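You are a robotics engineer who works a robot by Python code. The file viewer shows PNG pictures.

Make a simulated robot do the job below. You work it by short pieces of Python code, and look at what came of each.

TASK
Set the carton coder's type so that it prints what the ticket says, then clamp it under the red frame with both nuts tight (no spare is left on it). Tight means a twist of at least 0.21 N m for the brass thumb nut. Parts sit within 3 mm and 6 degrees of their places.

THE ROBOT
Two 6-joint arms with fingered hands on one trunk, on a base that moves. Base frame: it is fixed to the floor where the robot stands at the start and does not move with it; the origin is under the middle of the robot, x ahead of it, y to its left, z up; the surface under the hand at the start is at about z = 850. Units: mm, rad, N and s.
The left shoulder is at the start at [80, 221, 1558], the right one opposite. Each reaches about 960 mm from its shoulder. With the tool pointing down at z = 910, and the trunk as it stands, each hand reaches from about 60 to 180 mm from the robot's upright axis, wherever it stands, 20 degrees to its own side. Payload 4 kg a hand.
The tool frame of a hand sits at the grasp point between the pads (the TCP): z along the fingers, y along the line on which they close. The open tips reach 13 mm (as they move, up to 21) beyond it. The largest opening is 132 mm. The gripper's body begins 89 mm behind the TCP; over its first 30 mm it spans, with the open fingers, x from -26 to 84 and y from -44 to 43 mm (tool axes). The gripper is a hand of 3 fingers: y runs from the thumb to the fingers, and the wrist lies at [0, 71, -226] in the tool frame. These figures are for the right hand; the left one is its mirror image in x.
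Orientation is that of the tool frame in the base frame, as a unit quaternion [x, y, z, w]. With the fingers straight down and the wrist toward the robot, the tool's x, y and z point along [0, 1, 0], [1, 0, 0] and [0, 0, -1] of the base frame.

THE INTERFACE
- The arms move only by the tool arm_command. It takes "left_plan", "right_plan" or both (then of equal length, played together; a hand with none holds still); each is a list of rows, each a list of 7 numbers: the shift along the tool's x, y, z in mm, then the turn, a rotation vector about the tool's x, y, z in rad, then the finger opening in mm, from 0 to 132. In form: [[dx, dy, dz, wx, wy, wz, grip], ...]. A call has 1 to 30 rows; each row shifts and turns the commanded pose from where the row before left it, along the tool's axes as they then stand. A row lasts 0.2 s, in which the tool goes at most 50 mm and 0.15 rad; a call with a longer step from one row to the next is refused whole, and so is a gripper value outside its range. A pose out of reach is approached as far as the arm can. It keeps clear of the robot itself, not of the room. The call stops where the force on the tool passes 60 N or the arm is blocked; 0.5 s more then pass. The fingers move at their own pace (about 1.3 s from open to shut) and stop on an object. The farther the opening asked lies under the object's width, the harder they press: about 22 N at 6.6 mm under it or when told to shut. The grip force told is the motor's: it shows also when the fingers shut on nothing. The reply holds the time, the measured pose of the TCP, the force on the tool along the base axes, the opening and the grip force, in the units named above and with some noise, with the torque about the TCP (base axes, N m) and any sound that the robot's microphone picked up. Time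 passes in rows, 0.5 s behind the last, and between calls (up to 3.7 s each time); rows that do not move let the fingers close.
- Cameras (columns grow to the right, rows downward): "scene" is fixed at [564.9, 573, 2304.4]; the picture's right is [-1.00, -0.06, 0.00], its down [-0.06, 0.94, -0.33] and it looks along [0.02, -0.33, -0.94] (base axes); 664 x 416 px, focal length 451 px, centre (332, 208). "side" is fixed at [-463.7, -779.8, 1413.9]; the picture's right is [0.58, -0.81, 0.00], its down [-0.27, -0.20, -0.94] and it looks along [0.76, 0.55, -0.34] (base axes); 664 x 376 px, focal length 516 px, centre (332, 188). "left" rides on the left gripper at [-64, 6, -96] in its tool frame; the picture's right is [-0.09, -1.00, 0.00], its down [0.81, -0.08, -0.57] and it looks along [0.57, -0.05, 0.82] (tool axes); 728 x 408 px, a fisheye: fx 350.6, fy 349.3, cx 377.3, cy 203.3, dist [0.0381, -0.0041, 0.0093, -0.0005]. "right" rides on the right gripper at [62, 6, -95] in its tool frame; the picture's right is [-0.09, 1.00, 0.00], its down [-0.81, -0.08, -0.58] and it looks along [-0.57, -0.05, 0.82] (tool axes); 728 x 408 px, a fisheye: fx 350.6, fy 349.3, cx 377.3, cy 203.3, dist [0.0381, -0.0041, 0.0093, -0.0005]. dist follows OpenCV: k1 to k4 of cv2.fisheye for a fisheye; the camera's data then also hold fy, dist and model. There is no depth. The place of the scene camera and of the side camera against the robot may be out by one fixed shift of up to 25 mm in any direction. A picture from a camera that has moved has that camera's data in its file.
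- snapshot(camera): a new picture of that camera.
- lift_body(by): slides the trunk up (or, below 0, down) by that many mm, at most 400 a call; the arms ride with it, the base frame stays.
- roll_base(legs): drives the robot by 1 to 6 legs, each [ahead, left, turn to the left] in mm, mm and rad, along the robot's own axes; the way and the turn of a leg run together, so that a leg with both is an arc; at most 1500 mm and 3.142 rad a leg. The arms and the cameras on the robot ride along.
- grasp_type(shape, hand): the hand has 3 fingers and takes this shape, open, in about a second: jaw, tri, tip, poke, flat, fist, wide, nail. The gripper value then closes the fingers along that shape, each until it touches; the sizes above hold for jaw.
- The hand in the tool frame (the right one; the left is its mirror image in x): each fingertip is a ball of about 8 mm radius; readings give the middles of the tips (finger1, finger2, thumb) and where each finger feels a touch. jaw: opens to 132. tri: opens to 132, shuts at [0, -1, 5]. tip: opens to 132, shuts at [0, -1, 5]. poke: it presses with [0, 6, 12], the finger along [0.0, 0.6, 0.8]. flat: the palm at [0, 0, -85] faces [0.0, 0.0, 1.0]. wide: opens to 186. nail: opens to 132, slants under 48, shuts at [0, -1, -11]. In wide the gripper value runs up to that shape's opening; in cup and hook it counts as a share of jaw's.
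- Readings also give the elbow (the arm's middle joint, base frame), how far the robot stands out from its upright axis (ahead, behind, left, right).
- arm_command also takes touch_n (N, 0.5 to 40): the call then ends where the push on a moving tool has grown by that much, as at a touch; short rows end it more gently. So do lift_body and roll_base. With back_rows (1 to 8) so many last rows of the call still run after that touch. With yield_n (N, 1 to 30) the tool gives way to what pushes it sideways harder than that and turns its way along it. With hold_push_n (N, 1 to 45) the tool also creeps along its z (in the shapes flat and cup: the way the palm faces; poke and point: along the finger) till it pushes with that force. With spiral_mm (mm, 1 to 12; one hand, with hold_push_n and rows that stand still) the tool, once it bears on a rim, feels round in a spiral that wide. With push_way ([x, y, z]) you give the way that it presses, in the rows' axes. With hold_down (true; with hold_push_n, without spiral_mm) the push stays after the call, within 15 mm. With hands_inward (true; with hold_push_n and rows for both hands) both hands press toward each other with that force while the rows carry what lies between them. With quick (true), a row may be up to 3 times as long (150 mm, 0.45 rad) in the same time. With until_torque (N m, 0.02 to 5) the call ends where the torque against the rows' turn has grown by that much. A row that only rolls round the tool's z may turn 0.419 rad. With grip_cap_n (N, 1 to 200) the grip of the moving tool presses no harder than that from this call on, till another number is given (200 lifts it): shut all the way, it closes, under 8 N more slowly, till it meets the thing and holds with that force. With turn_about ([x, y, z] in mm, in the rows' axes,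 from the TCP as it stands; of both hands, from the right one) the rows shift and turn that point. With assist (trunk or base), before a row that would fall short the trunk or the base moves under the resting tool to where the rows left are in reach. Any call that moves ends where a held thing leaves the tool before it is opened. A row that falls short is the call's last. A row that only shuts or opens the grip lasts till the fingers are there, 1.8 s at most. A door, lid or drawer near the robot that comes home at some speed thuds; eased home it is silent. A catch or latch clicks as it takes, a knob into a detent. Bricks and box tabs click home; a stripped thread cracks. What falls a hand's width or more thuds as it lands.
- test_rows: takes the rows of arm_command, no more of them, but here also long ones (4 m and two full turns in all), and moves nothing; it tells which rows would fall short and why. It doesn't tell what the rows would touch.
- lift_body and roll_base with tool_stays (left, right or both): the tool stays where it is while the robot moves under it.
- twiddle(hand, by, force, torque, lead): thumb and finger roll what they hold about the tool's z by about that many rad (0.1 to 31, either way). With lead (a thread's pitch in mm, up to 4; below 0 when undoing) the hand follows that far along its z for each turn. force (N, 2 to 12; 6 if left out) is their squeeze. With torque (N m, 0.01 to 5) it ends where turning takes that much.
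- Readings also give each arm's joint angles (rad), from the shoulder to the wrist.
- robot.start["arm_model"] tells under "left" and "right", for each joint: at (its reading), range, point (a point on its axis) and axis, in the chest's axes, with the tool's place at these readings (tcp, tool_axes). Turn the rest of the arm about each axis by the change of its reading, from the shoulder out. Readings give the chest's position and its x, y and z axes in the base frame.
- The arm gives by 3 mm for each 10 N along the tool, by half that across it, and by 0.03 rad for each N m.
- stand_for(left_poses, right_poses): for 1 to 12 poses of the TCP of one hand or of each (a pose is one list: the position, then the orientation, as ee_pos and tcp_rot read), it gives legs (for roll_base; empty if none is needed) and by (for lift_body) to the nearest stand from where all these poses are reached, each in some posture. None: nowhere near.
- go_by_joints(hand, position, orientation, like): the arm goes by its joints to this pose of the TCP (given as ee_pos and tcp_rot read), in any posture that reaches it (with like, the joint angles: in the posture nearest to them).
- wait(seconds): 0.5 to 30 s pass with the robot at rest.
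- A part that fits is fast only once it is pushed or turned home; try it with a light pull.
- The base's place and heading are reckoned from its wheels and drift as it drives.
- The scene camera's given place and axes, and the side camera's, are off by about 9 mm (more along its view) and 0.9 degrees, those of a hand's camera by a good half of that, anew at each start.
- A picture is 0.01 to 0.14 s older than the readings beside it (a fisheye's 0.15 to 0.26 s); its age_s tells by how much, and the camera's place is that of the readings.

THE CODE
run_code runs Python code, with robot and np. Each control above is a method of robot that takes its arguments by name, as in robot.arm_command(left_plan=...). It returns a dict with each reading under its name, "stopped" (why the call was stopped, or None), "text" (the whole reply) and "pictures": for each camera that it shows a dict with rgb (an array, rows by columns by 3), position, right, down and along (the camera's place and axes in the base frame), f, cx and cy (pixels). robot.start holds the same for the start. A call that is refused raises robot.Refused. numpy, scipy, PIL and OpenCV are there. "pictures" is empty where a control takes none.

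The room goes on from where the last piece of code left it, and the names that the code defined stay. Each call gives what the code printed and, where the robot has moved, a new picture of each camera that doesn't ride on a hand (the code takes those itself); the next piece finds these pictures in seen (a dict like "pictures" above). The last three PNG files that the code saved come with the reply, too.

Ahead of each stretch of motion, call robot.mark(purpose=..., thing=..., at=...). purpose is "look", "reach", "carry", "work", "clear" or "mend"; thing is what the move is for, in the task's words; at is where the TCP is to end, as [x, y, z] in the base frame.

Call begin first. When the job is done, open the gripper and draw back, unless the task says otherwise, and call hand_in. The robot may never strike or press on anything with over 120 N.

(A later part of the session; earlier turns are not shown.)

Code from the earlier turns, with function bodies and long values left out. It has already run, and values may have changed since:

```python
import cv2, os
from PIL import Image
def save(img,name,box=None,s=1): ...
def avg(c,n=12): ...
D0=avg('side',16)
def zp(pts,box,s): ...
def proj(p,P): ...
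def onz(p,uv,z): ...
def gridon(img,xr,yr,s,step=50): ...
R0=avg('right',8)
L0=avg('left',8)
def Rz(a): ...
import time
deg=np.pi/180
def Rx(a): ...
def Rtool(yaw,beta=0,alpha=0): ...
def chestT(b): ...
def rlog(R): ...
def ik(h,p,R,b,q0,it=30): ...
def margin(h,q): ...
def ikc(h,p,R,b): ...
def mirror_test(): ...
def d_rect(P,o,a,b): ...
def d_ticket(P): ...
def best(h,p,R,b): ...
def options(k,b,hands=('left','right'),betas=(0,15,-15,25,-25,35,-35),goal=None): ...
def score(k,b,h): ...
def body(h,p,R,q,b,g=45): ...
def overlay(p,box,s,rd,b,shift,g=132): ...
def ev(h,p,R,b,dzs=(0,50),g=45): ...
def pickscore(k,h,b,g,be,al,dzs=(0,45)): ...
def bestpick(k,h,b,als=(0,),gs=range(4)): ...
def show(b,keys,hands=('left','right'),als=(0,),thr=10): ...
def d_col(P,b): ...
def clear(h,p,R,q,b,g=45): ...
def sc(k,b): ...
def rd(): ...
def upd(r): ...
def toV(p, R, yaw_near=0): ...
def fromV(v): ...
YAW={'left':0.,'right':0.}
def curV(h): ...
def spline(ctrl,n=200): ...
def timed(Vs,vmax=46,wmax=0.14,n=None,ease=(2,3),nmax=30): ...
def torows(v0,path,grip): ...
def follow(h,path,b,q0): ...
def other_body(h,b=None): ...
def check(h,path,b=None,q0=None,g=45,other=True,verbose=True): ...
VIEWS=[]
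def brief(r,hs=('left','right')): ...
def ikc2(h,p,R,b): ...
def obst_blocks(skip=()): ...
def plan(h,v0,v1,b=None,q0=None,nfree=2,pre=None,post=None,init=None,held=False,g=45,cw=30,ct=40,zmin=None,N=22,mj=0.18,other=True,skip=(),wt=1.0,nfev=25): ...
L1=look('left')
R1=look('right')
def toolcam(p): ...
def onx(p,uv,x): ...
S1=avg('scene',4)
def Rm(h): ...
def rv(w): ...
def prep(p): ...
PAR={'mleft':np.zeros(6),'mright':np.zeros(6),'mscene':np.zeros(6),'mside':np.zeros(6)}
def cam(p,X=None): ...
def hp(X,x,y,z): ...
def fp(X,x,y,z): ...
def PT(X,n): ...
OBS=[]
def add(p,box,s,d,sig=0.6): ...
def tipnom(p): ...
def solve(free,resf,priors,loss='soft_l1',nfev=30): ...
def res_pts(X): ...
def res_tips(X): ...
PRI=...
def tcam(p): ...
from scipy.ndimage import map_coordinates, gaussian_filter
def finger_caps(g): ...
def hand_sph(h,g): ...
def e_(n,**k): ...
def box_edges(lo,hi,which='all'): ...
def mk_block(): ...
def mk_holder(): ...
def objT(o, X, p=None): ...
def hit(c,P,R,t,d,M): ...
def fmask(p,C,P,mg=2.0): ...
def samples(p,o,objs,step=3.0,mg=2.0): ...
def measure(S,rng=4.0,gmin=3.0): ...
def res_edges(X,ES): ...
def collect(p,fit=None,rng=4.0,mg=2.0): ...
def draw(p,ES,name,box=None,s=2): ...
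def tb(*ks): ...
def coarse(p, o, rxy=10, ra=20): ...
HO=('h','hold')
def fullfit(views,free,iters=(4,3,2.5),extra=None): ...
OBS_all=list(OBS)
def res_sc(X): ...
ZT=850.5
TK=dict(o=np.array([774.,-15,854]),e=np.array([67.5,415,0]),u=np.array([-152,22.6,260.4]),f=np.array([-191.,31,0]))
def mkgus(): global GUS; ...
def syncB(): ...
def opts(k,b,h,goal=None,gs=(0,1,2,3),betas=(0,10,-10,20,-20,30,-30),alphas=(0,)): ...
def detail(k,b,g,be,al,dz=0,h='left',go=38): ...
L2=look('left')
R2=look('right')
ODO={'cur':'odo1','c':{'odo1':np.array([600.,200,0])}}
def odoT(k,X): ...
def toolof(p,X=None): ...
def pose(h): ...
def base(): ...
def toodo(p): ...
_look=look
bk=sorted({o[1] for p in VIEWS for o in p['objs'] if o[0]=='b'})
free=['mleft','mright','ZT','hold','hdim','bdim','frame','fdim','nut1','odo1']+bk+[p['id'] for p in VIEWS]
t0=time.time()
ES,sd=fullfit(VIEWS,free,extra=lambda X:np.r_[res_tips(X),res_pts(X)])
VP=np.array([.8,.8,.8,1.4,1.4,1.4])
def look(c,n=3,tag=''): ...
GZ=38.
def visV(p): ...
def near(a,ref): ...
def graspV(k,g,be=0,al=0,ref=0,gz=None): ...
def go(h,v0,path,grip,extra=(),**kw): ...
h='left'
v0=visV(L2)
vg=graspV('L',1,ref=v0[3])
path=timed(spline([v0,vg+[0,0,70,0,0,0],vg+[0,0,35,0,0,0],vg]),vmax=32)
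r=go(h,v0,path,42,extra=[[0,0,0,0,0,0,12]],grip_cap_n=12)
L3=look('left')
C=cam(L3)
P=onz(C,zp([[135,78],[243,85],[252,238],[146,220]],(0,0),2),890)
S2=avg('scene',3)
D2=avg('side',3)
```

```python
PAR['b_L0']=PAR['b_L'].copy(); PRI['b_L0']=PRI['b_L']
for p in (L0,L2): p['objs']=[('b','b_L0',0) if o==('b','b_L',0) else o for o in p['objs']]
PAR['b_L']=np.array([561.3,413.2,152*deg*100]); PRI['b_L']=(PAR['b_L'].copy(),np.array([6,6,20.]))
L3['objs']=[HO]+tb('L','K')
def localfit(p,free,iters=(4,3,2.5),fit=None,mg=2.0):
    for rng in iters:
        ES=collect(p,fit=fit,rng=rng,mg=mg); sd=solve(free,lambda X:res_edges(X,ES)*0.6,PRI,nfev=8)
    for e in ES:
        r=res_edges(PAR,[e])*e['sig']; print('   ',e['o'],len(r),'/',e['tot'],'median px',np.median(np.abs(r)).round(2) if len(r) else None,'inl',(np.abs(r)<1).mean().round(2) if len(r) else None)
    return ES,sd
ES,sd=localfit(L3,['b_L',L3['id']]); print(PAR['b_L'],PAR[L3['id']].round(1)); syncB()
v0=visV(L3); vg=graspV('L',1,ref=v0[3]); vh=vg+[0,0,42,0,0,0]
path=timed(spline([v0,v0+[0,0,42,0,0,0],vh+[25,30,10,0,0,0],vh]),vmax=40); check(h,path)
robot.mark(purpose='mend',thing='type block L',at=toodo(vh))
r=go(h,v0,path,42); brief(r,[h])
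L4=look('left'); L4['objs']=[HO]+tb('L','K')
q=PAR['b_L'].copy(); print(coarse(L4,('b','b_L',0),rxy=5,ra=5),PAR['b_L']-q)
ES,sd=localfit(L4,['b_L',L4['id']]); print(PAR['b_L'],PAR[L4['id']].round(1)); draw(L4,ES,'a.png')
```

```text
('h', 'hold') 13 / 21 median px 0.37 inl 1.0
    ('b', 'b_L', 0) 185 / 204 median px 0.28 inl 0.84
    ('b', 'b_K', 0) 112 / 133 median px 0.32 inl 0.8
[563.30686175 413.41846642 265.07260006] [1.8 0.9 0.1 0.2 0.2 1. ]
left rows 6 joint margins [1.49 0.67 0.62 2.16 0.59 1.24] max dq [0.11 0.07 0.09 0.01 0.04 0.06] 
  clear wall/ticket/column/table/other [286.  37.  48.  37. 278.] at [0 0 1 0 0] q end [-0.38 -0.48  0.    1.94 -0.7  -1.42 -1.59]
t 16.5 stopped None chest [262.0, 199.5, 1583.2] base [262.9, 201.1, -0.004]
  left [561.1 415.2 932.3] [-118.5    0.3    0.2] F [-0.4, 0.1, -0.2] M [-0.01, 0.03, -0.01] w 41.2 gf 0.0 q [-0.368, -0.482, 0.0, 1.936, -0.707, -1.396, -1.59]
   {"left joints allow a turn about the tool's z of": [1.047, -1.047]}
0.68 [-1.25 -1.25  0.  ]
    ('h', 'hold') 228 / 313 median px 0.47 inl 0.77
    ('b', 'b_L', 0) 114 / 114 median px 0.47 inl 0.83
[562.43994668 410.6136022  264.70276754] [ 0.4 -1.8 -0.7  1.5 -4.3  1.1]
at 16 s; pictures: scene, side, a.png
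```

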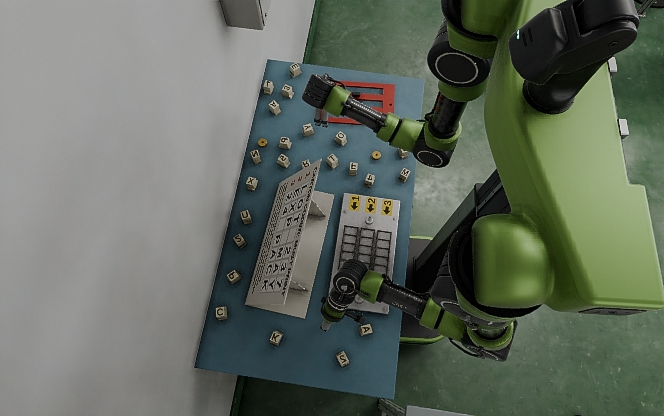

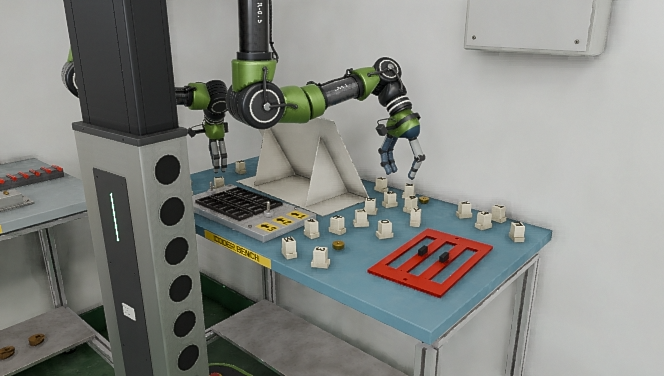

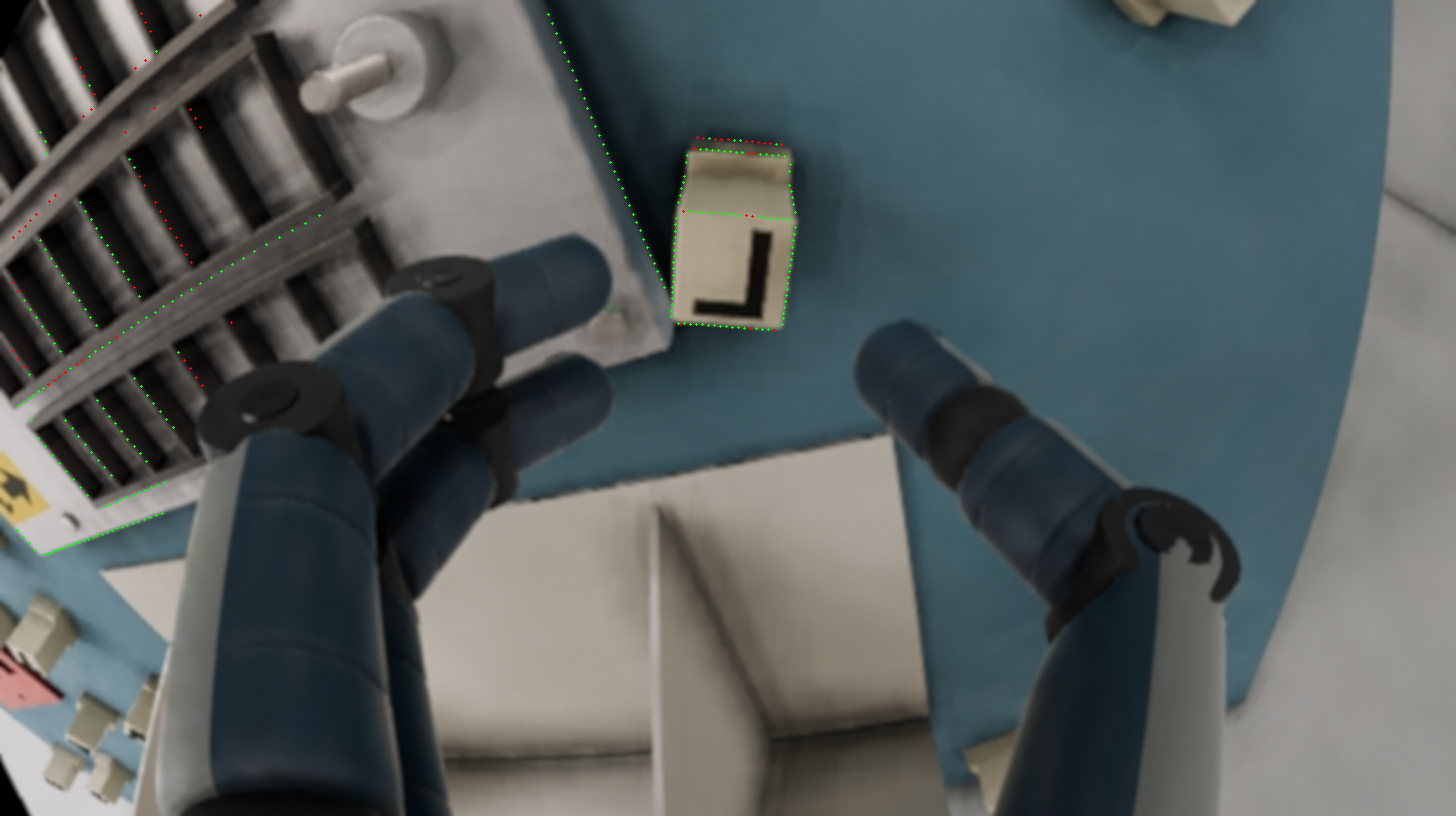

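```python
def wire(p,name,box=None,s=2,objs=None,allE=True):
    H,W=p['rgb'].shape[:2]; box=box or (0,0,W,H); C=cam(p)
    im=cv2.resize(np.ascontiguousarray(p['rgb'][box[1]:box[3],box[0]:box[2]]),None,fx=s,fy=s,interpolation=cv2.INTER_CUBIC)
    OB=objs or p['objs']
    for o in OB:
        R,t,d,M=objT(o,PAR,p); E=list(M['E'])+(box_edges(*M['Bx'][0]) if o[0]=='h' else [])
        for A,B in E:
            a=R@(A@d)+t;b_=R@(B@d)+t; n=max(3,int(np.linalg.norm(b_-a)/1.5)); P=a+(b_-a)*np.linspace(0,1,n)[:,None]; ok=~fmask(p,C,P,0)&((P-C['position'])@C['along']>5)
            for o2 in OB: ok&=~hit(C['position'],P,*objT(o2,PAR,p))
            for u in (proj(C,P[ok])-box[:2]+.5)*s-.5: cv2.circle(im,(int(round(u[0])),int(round(u[1]))),1,(0,255,0) if o[0]=='h' else (255,0,255),-1)
    Image.fromarray(im).save(name)
PAR[L4['id']]=np.zeros(6); wire(L4,'a.png',(0,0,420,290),3.5)
wire(L2,'b.png',(0,0,250,200),5)
print((L4['pt']-np.array(rd()['left_ee_pos'])).round(1))
```

```text
[-0.7 -1.5 -1.6]
at 16 s; pictures: a.png, b.png
```

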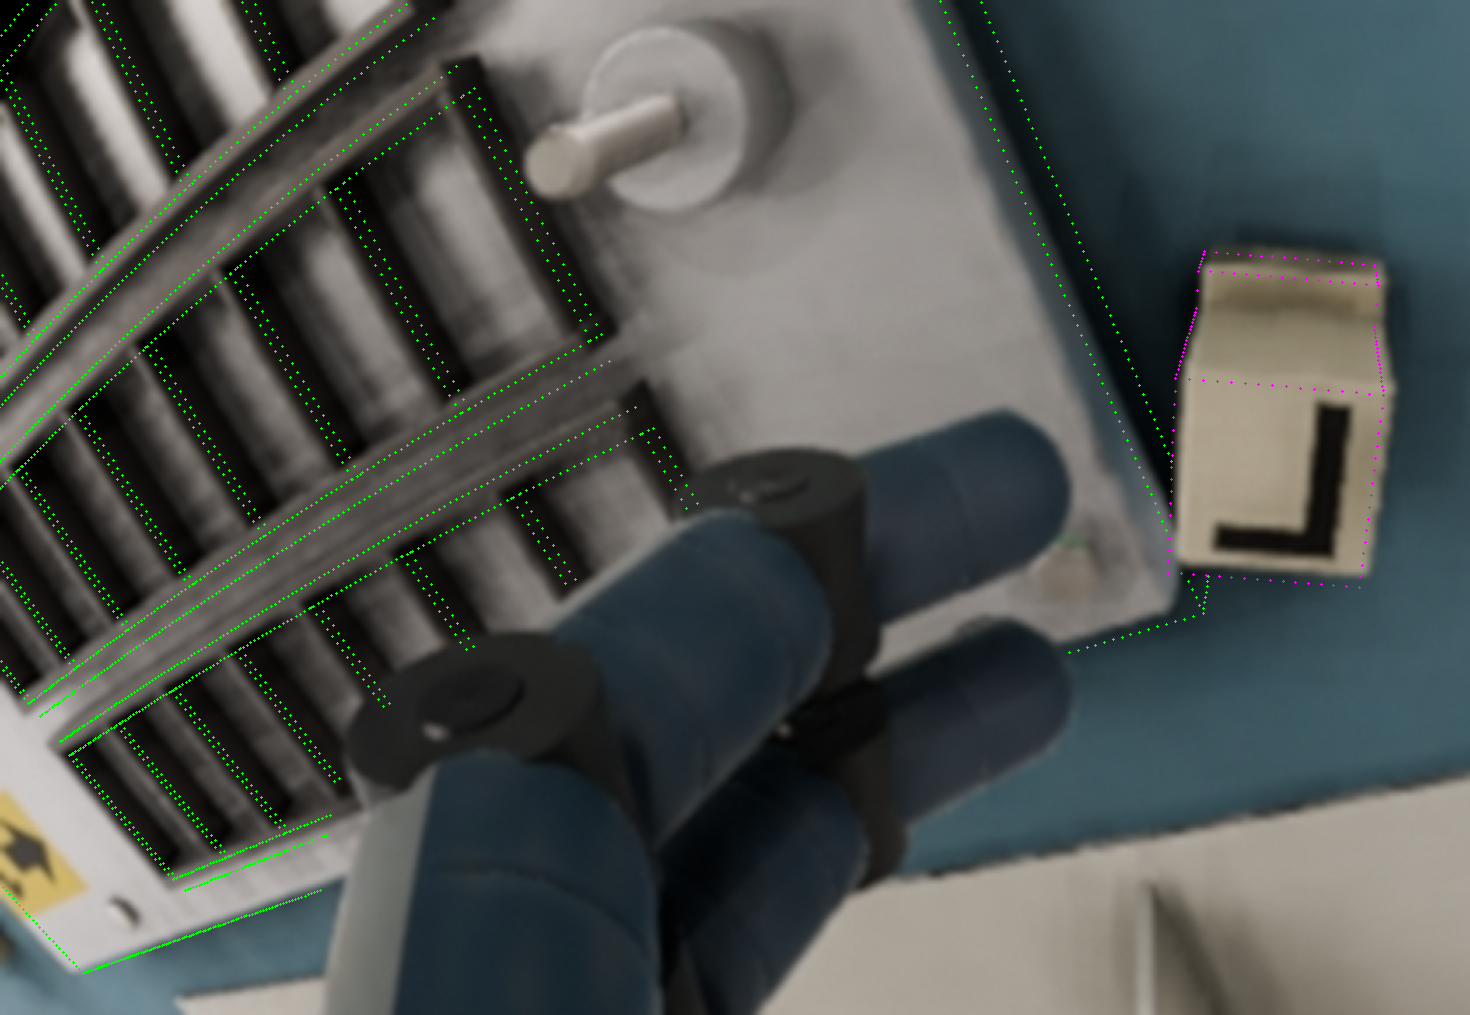

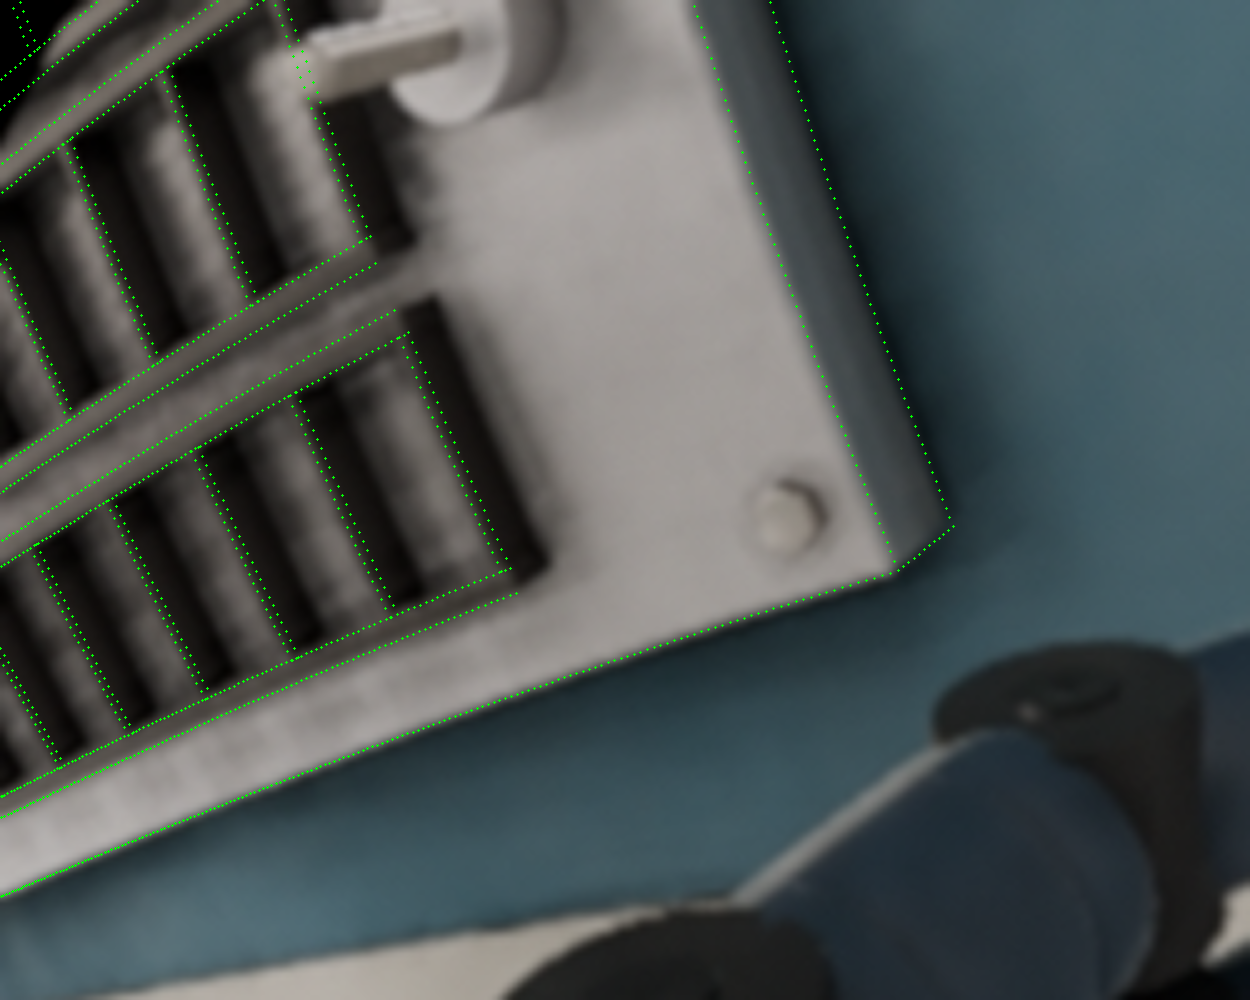

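```python
L5=look('left'); L5['objs']=[HO]+tb('L','K')
print(L4['position'],L5['position'],L4['along'],L5['along'],L4['age_s'],L5['age_s'],np.abs(L5['f32']-L4['f32']).mean())
wire(L5,'a.png',(0,0,420,290),3.5)
```

```text
[ 498.8  434.7 1026.3] [ 498.8  434.7 1026.3] [ 0.5334 -0.2278 -0.8146] [ 0.5334 -0.2278 -0.8146] 0.237 0.237 0.50271845
at 16 s; pictures: a.png
```

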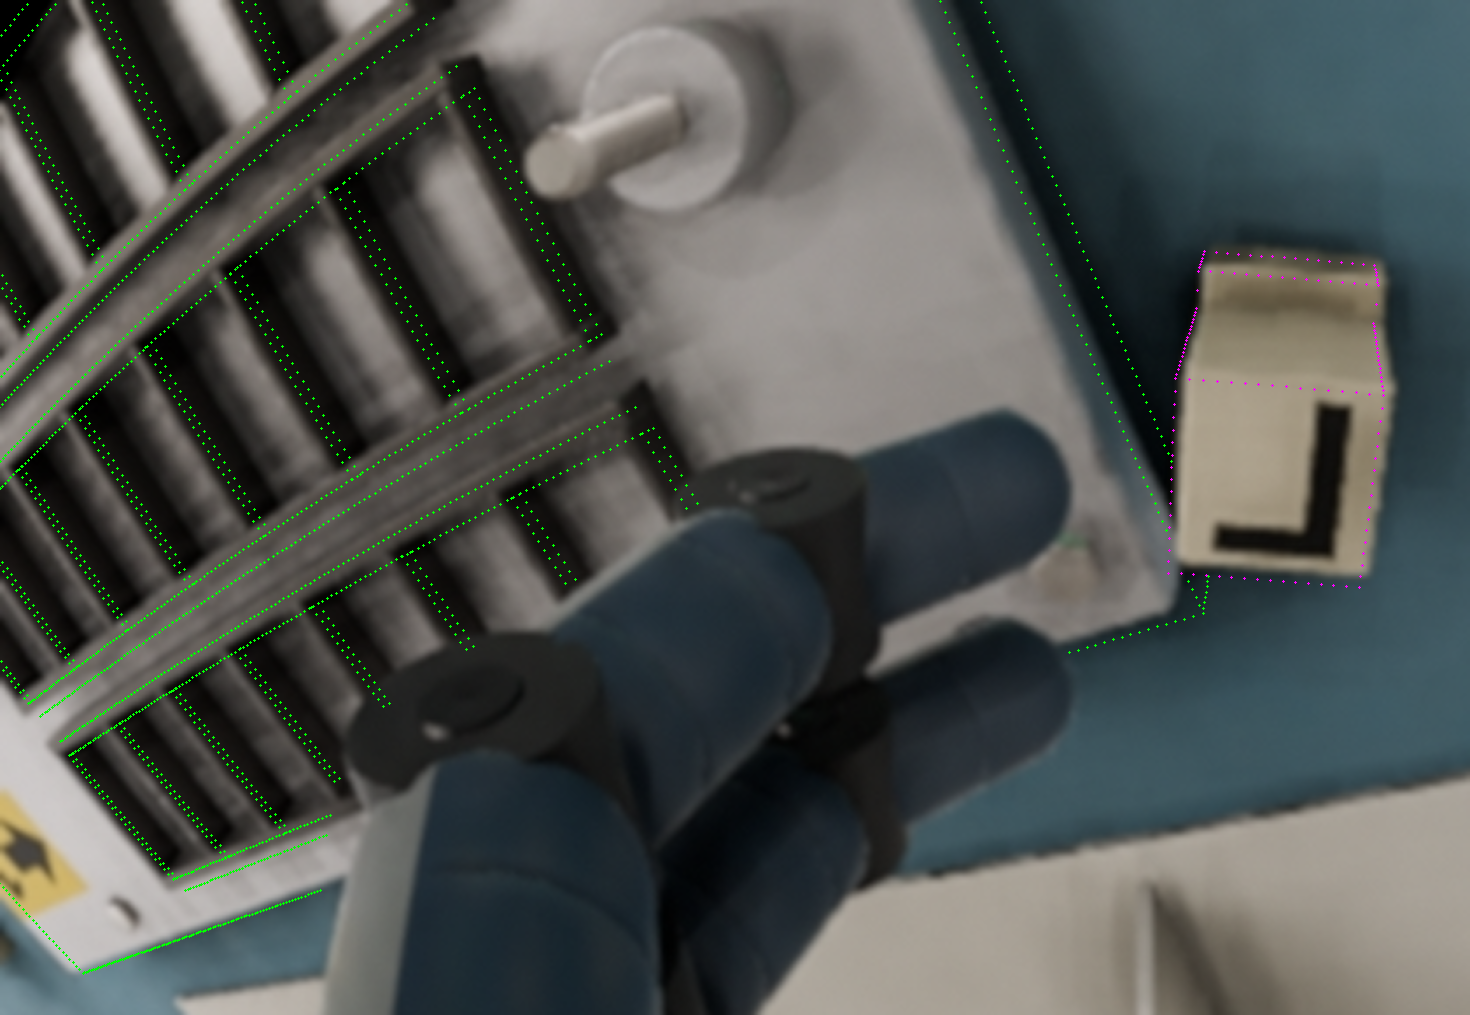

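```python
VIEWS.remove(L5) if False else None
r=upd(robot.wait(seconds=0.5)); brief(r,[h])
L6=look('left'); L6['objs']=[HO]+tb('L','K')
print(L6['position'],L6['along'],(L6['pt']-np.array(rd()['left_ee_pos'])).round(1),np.abs(L6['f32']-L4['f32']).mean())
wire(L6,'a.png',(0,0,420,290),3.5)
```

```text
t 17.0 stopped None chest [262.1, 199.6, 1583.2] base [262.9, 201.1, -0.004]
  left [561.3 415.1 932.6] [-1.185e+02  3.000e-01  1.000e-01] F [-0.3, -0.3, 0.5] M [-0.01, -0.02, -0.01] w 41.2 gf 0.2 q [-0.368, -0.48, 0.0, 1.937, -0.705, -1.396, -1.592]
   {'left_mean force': [0.17, -0.48, 0.31], 'right_mean force': [0.0, 0.42, 0.16]}
[ 499.   434.7 1026.6] [ 0.5328 -0.2286 -0.8147] [-0.7 -1.5 -1.7] 3.5424757
at 17 s; pictures: scene, side, a.png
```

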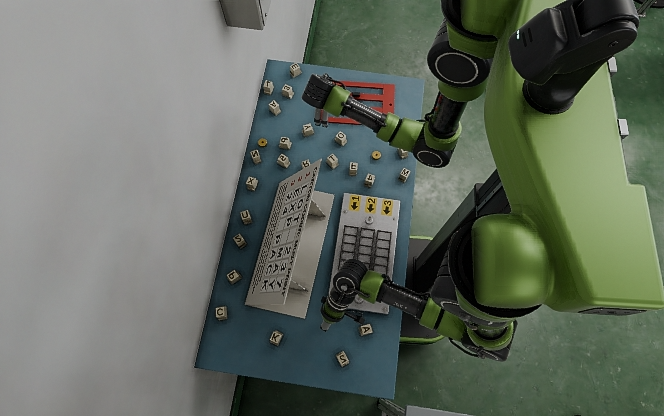

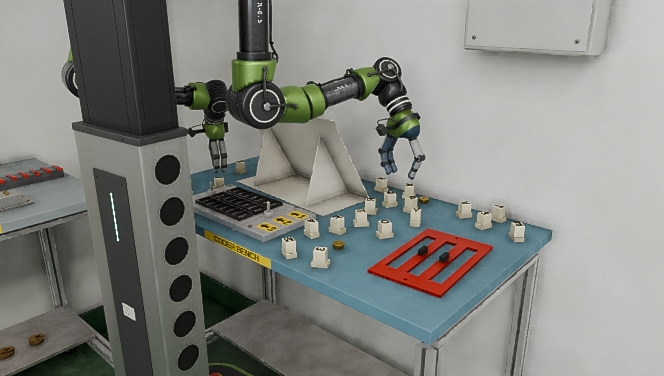

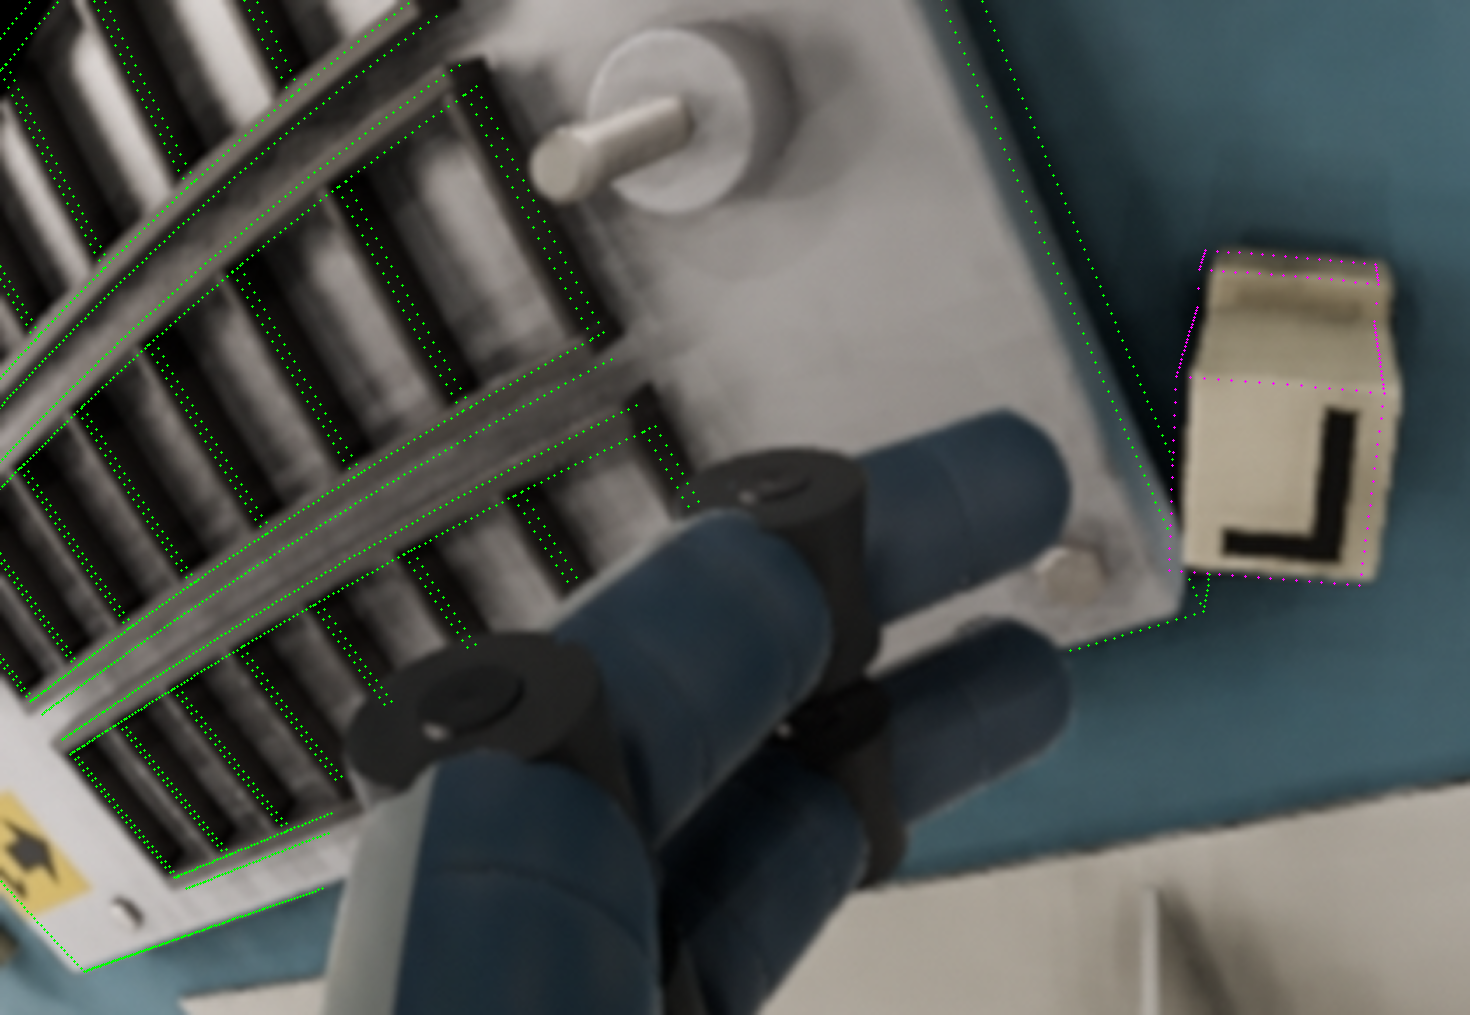

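```python
_samples=samples
def samples(p,o,objs,step=3.0,mg=2.0):
    S=_samples(p,o,objs,step,mg)
    if S is not None and o[0]=='h' and len(S['uv']):
        C=cam(p); R,t,d,_=objT(o,PAR,p); L=S['M']@d; k=S['K']=='p'; Li=L.copy(); Li[:,0]*=0.98; Li[:,1]*=0.99
        S['pol'][k]=np.sign(((proj(C,Li@R.T+t)-S['uv'])*S['n']).sum(1))[k]
    return S
def align(p,objs=None,rxy=4.5):
    # shift of the view in x, y that best fits the signed edges of known things
    if 'r1' not in p: p['r1']=gaussian_filter(p['f32'][...,0]*.7+p['f32'][...,1]*.3,1.0)
    P=[];N=[];Wt=[]
    for o in objs or p['objs']:
        if o[0]=='g': continue
        S=samples(p,o,p['objs'],mg=4)
        if S is None or not len(S['uv']): continue
        k=S['pol']!=0; R,t,d,_=objT(o,PAR,p); P.append((S['M'][k]@d)@R.T+t); N.append(S['n'][k]*S['pol'][k][:,None]); Wt.append(np.where(S['K'][k]=='w',.6,1))
    P=np.vstack(P);N=np.vstack(N);Wt=np.concatenate(Wt); C=cam(p); g=np.arange(-rxy,rxy+.1,.5); D=np.array([[a,b_,0] for a in g for b_ in g]); uv=proj(C,P[None]-D[:,None])
    v=lambda u:map_coordinates(p['r1'],[u[...,1],u[...,0]],order=1,mode='nearest')
    sc=(np.clip(v(uv+1.5*N)-v(uv-1.5*N),-10,45)*Wt).mean(1); j=sc.argmax(); PAR[p['id']][:3]+=D[j]; return D[j,:2],round(float(sc[j]),1)
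VP=np.array([1.3,1.3,1.1,1.2,1.2,1.2])
for p in VIEWS: PRI[p['id']]=(0,VP)
print(align(L6,[HO])); print(coarse(L6,('b','b_L',0),rxy=4,ra=0))
L6['objs']=[HO]+tb('L')
GOOD=[L0,R0,L1,R1,L2,R2,L3,L6]
bk=sorted({o[1] for p in GOOD for o in p['objs'] if o[0]=='b'})
free=['mleft','mright','ZT','hold','hdim','bdim','frame','fdim','nut1','odo1']+bk+[p['id'] for p in GOOD]
ES,sd=fullfit(GOOD,free,iters=(3,2.5),extra=lambda X:np.r_[res_tips(X),res_pts(X)])
for k in free:
    if k[:2]!='b_' or k=='b_L': print(k,PAR[k].round(1),sd[k].round(1))
for p in GOOD[4:]: print(p['id'],(toolof(p)[0]-p['tcp'][0]).round(1))
wire(L6,'a.png',(0,0,420,290),3.5)
```

```text
(array([-1.,  3.]), 21.6)
0.49
mleft [ 2.5 -3.7 -2.5  0.8  1.4 -0.8] [0.5 0.5 0.6 0.6 0.6 1.1]
mright [ 11.8   1.1 -11.4   1.2   2.1   0.4] [0.5 0.6 0.6 0.8 0.8 1.1]
ZT [850.4] [0.8]
hold [477.1 236.8  -9.4] [1.  0.9 0.4]
hdim [ 94.3 159.9 217.4  17.9  28.   53.5  22.1   2.1   1.6  10.9] [0.3 0.5 1.  0.2 0.1 0.2 0.1 0.3 0.2 0.2]
bdim [25.1 27.1 38.4 10.7 39.2] [0.1 0.1 0.1 0.2 0.1]
frame [ 526.3 -346.1   -1.8] [0.9 0.8 0.4]
fdim [140.9  88.    7. ] [0.4 0.3 0.4]
nut1 [ 444.9 -134.    14.2] [1.1 1.  0.5]
odo1 [2.5 5.7 0. ] [1.  1.1 0.7]
b_L [562.7 415.5 264.4] [0.9 0.9 0.6]
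v0 [-1.4 -1.6 -1.8  1.4 -0.9 -1.2] [0.9 0.9 0.5 0.8 0.8 0.7]
v1 [-0.5  0.6  1.3  0.1  0.3 -0.3] [0.9 0.9 0.6 0.8 0.8 0.7]
v2 [1.9 1.  0.5 0.7 1.7 3. ] [1.  1.  0.6 0.7 0.8 0.7]
v3 [-0.1 -0.3 -0.   0.5  0.8 -0.7] [1.  1.  0.7 0.8 0.8 0.7]
v4 [-1.  -1.4  0.5  0.2  0.9 -1.6] [0.8 0.7 0.6 0.7 0.8 0.6]
v5 [ 0.4 -0.7  0.2 -0.5 -0.5  0.7] [1.1 1.  0.7 0.8 0.9 0.8]
v6 [ 1.3  0.1 -1.2 -0.  -2.2  0.1] [0.8 0.7 0.5 0.9 0.8 0.7]
v9 [-0.7  2.1  0.6  0.7  0.5  0.4] [0.8 0.7 0.5 0.6 0.8 0.6]
v4 [0.2 4.2 0.6]
v5 [ 2.8  4.6 -0.8]
v6 [ 0.2  0.3 -1.9]
v9 [-1.   1.9 -1.1]
at 17 s; pictures: a.png
```

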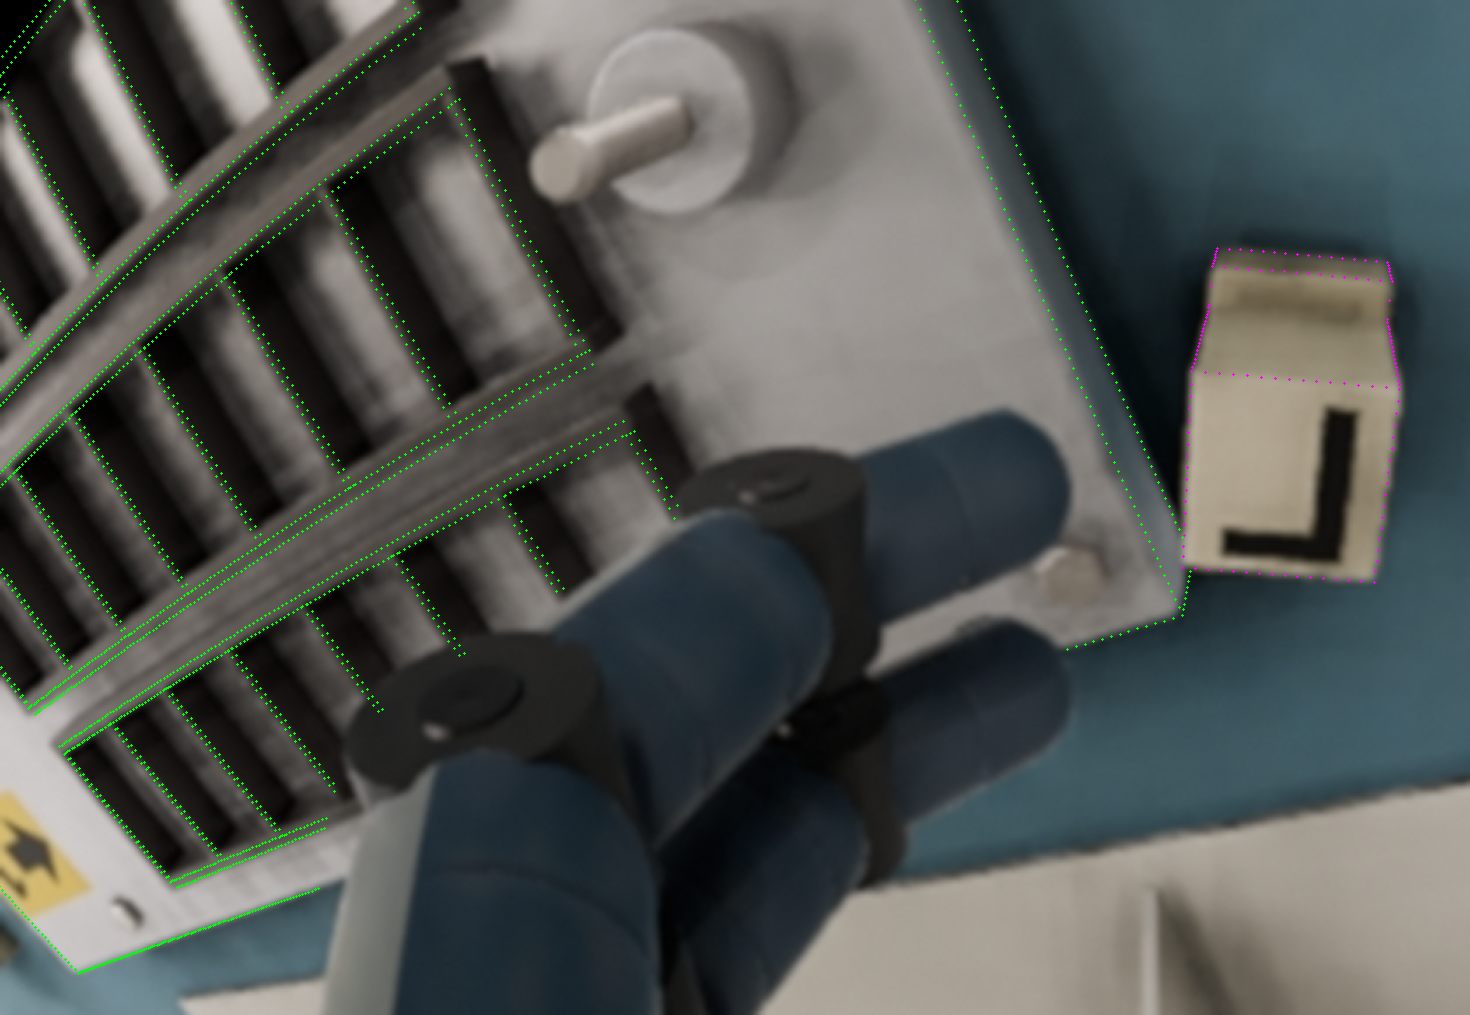

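```python
def rect_obj(p,R,t,xr,yr,s=4):
    xs=xr[1]-(np.arange(int((xr[1]-xr[0])*s))+.5)/s; ys=yr[1]-(np.arange(int((yr[1]-yr[0])*s))+.5)/s
    X,Y=np.meshgrid(xs,ys,indexing='ij'); P=np.stack([X,Y,0*X],-1)@R.T+t; uv=proj(cam(p),P).astype(np.float32)
    return cv2.remap(p['f32'],uv[...,0],uv[...,1],cv2.INTER_CUBIC),xs,ys
Rf=Rz(PAR['frame'][2]/100); tf=np.r_[PAR['frame'][:2],PAR['ZT'][0]+PAR['fdim'][2]]
ims=[]
for p in (R0,R1,R2):
    im,xs,ys=rect_obj(p,Rf,tf,(-150,150),(-95,95),2.5); ims.append(gridon(np.clip(im*1.5,0,255).astype(np.uint8),(-150,150),(-95,95),2.5,20))
Image.fromarray(np.hstack(ims)).save('a.png')
def edges1d(prof,xs,thr):
    g=np.abs(np.gradient(gaussian_filter(prof,1.5))); return [round(float(xs[i]),1) for i in range(1,len(g)-1) if g[i]>g[i-1] and g[i]>=g[i+1] and g[i]>thr]
for p,x0 in ((R0,60),(R2,70),(R1,-80)):
    im,xs,ys=rect_obj(p,Rf,tf,(x0-10,x0+10),(-95,95),10); print(p['id'],edges1d(im[...,0].mean(0),ys,0.8))
Rh=Rz(PAR['hold'][2]/100); th=np.r_[PAR['hold'][:2],ZT+18+8]
im,xs,ys=rect_obj(S1,Rh,th,(-110,110),(-230,175),4); Image.fromarray(gridon(np.clip(im*1.4,0,255).astype(np.uint8),(-110,110),(-230,175),4,28)).save('b.png')
from scipy.signal import find_peaks
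m=(np.abs(np.abs(xs)-54)<14)|(np.abs(xs)<14); pr=im[m][...,1].mean(0); print(ys[find_peaks(-pr,prominence=20)[0]])
pr=im[:,np.abs(ys)<95][...,1].mean(1); print(xs[find_peaks(-pr,prominence=10)[0]],edges1d(im[:,np.abs(ys)<95][...,0].mean(1),xs,1.5))
```

```text
v1 [92.8, 88.5, 68.8, 51.4, 46.0, 39.6, 14.5, -6.2, -15.0, -39.6, -57.8, -68.8, -89.8]
v5 [88.3, 68.5, 47.0, 43.0, 39.4, 14.0, -15.0, -40.6, -62.9, -69.8, -89.7]
v3 [88.8, 68.8, 66.8, 65.0, 12.0, -14.3, -25.2, -40.2, -63.8, -69.3, -89.2]
[ 163.375   97.375   69.625   41.625   13.625  -14.125  -42.125  -70.125
  -97.875 -170.125 -200.625 -216.375]
[ 98.125  75.625  32.875  21.875 -20.875 -32.125 -74.875 -97.125] [94.9, 90.4, 77.9, 73.6, 35.4, 30.9, 23.9, 19.6, -18.4, -30.1, -34.9, -72.9, -77.4, -90.4, -94.4]
at 17 s; pictures: a.png, b.png
```

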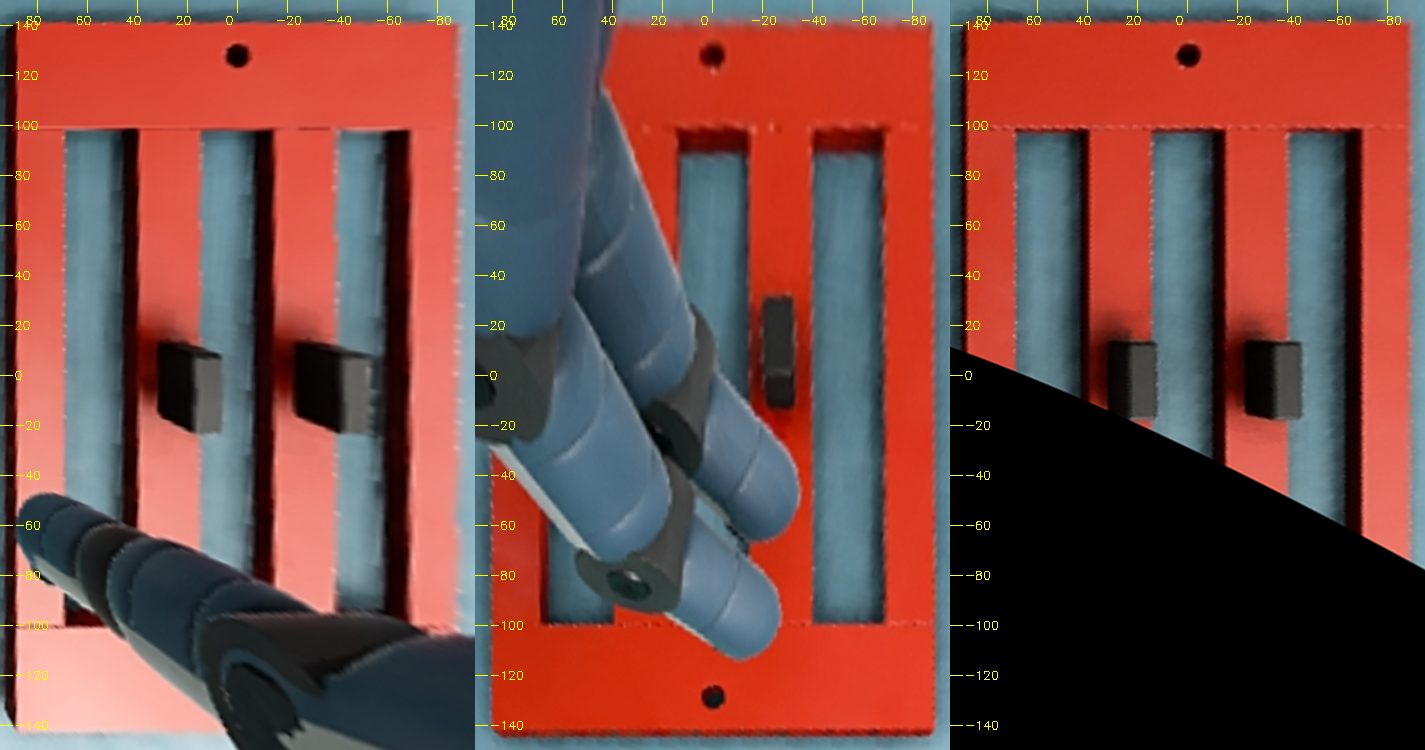

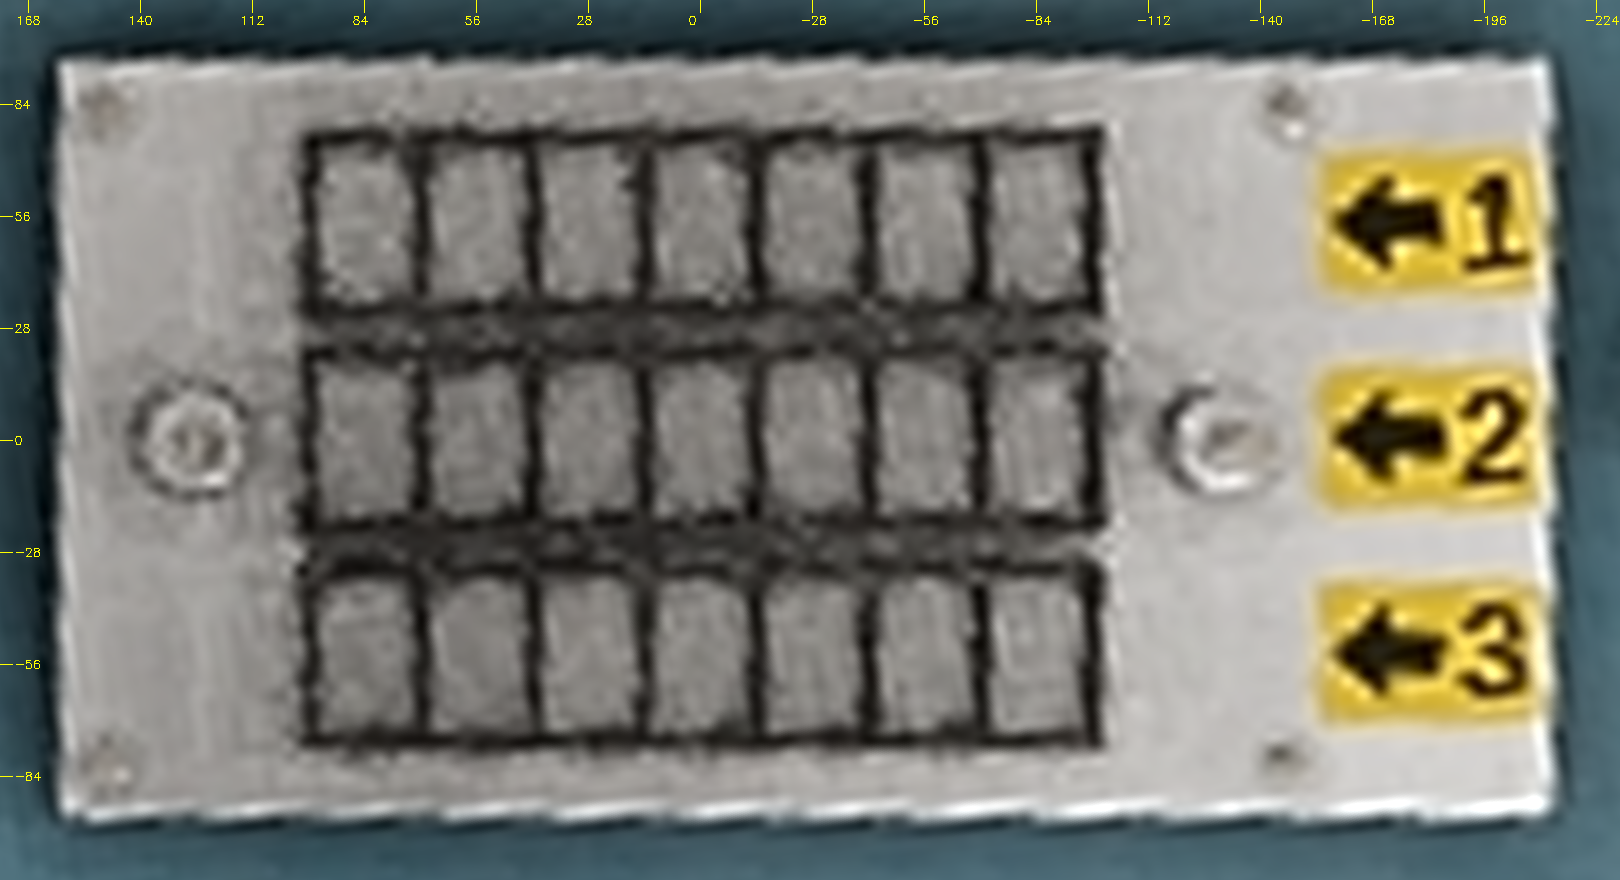

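```python
PAR['hdim']=np.array([95,160,216,18,28,54,23,3,2,11.]); PRI['hdim']=(PAR['hdim'].copy(),np.array([.15,.15,2,.4,.02,.05,.1,.1,.1,.5]))
PAR['stud'][0]=128.; PC,PR=28.,54.
_measure=measure
def measure(S,rng=4.0,gmin=3.0):
    p=S['p']
    if 'sm' not in p: p['sm']=gaussian_filter(p['f32'],(0.6,0.6,0))
    s=np.arange(-rng-0.5,rng+0.51,0.25); n=S['n']; tg=np.c_[n[:,1],-n[:,0]]; I=0
    for a in (-1,0,1):
        Q=S['uv'][:,None]+s[None,:,None]*n[:,None]+a*tg[:,None]
        I=I+np.stack([map_coordinates(p['sm'][...,c],[Q[...,1],Q[...,0]],order=1,mode='nearest') for c in range(3)],-1)/3
    G=I[:,4:]-I[:,:-4]; s=s[2:-2]; mag=np.linalg.norm(G,axis=2)/1.73
    pol=S['pol'][:,None]; gr=G[...,0]*0.7+G[...,1]*0.3
    mag=np.where(pol!=0,np.maximum(gr*pol,0),mag)
    w=mag*np.exp(-0.5*(s/(rng*0.9))**2); i=w.argmax(1); ar=np.arange(len(i))
    for it in range(4):
        i=np.clip(i,1,len(s)-2); i=i+(mag[ar,i+1]>mag[ar,i])*1-((mag[ar,i-1]>mag[ar,i])&(mag[ar,i-1]>mag[ar,i+1]))*1
    ok=(i>0)&(i<len(s)-1); i=np.clip(i,1,len(s)-2); a,b_,c=mag[ar,i-1],mag[ar,i],mag[ar,i+1]
    off=s[i]+0.25*np.clip(0.5*(a-c)/np.minimum(a-2*b_+c,-1e-6),-1,1); ok&=b_>np.where(S['K']=='w',13,gmin)
    sig=np.clip(0.35+4/np.maximum(b_,1),0.4,1.6)*np.where(S['K']=='w',2.5,1)*np.where((S['pol']==0)&(S['K']=='b'),2,1)
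    return dict(p=p,o=S['o'],M=S['M'][ok],n=n[ok],m=(S['uv']+off[:,None]*n)[ok],sig=sig[ok],K=S['K'][ok],tot=len(ok),pol=S['pol'][ok])
PAR['eb']=np.zeros(2); PRI['eb']=(0,np.array([.5,.5]))
def res_edges(X,ES):
    C={};r=[np.zeros(0)]
    for e in ES:
        p=e['p']
        if id(p) not in C: C[id(p)]=cam(p,X)
        R,t,d,_=objT(e['o'],X,p); eb=X['eb'][0 if p['cam']=='left' else 1]
        r.append((((proj(C[id(p)],(e['M']@d)@R.T+t)-e['m'])*e['n']).sum(1)-eb*e['pol'])/e['sig'])
    return np.concatenate(r)
free=['eb','mleft','mright','ZT','hold','hdim','bdim','frame','fdim','nut1','odo1']+bk+[p['id'] for p in GOOD]
ES,sd=fullfit(GOOD,free,iters=(3,2.5,2.5),extra=lambda X:np.r_[res_tips(X),res_pts(X)])
for k in free:
    if k[:2]!='b_' or k=='b_L': print(k,PAR[k].round(2),sd[k].round(1))
ZT=PAR['ZT'][0]; ZP=ZT+PAR['hdim'][3]; HOLD=PAR['hold']*[1,1,.01]; syncB()
wire(L6,'a.png',(0,0,420,290),3.5)
```

```text
eb [0.21 0.05] [0.1 0.1]
mleft [ 2.53 -3.64 -3.18  1.04  0.55 -0.7 ] [0.5 0.5 0.6 0.6 0.6 1.1]
mright [ 11.58   1.2  -11.13   1.32   2.17   0.36] [0.5 0.6 0.6 0.8 0.8 1.1]
ZT [850.84] [0.7]
hold [476.57 236.7   -9.42] [1.  0.8 0.4]
hdim [ 95.07 159.91 215.77  18.12  28.    54.02  23.03   3.03   1.98  10.2 ] [0.1 0.1 1.  0.2 0.  0.  0.1 0.1 0.1 0.3]
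bdim [24.91 26.78 38.05 10.8  39.09] [0.1 0.1 0.1 0.2 0.1]
frame [ 526.45 -345.85   -1.78] [0.9 0.8 0.4]
fdim [140.56  87.69   6.84] [0.4 0.3 0.4]
nut1 [ 445.51 -134.42   14.09] [1.1 1.  0.5]
odo1 [ 3.54  5.37 -0.31] [1.  1.  0.7]
b_L [563.98 415.07 264.05] [0.9 0.8 0.5]
v0 [-0.76 -1.42 -0.86  1.18  0.1  -1.22] [0.9 0.9 0.5 0.8 0.8 0.7]
v1 [-0.49  0.37  1.19 -0.01  0.52 -0.39] [0.9 0.9 0.6 0.8 0.8 0.7]
v2 [0.72 0.74 0.44 0.76 0.01 2.87] [0.9 1.  0.6 0.7 0.8 0.7]
v3 [ 0.45  0.01 -0.06  0.54  0.58 -0.97] [1.  1.  0.7 0.8 0.8 0.7]
v4 [-1.66 -1.47  0.69  0.47  0.27 -0.97] [0.8 0.7 0.6 0.7 0.8 0.6]
v5 [ 0.13 -0.77 -0.18 -0.4  -0.19  1.04] [1.1 1.  0.7 0.8 0.9 0.8]
v6 [ 1.44  0.78 -0.56 -0.56 -0.12 -0.91] [0.8 0.7 0.5 0.9 0.7 0.7]
v9 [ 0.16  1.54 -0.67  0.08  1.08  0.62] [0.8 0.7 0.6 0.7 0.9 0.6]
at 17 s; pictures: a.png
```

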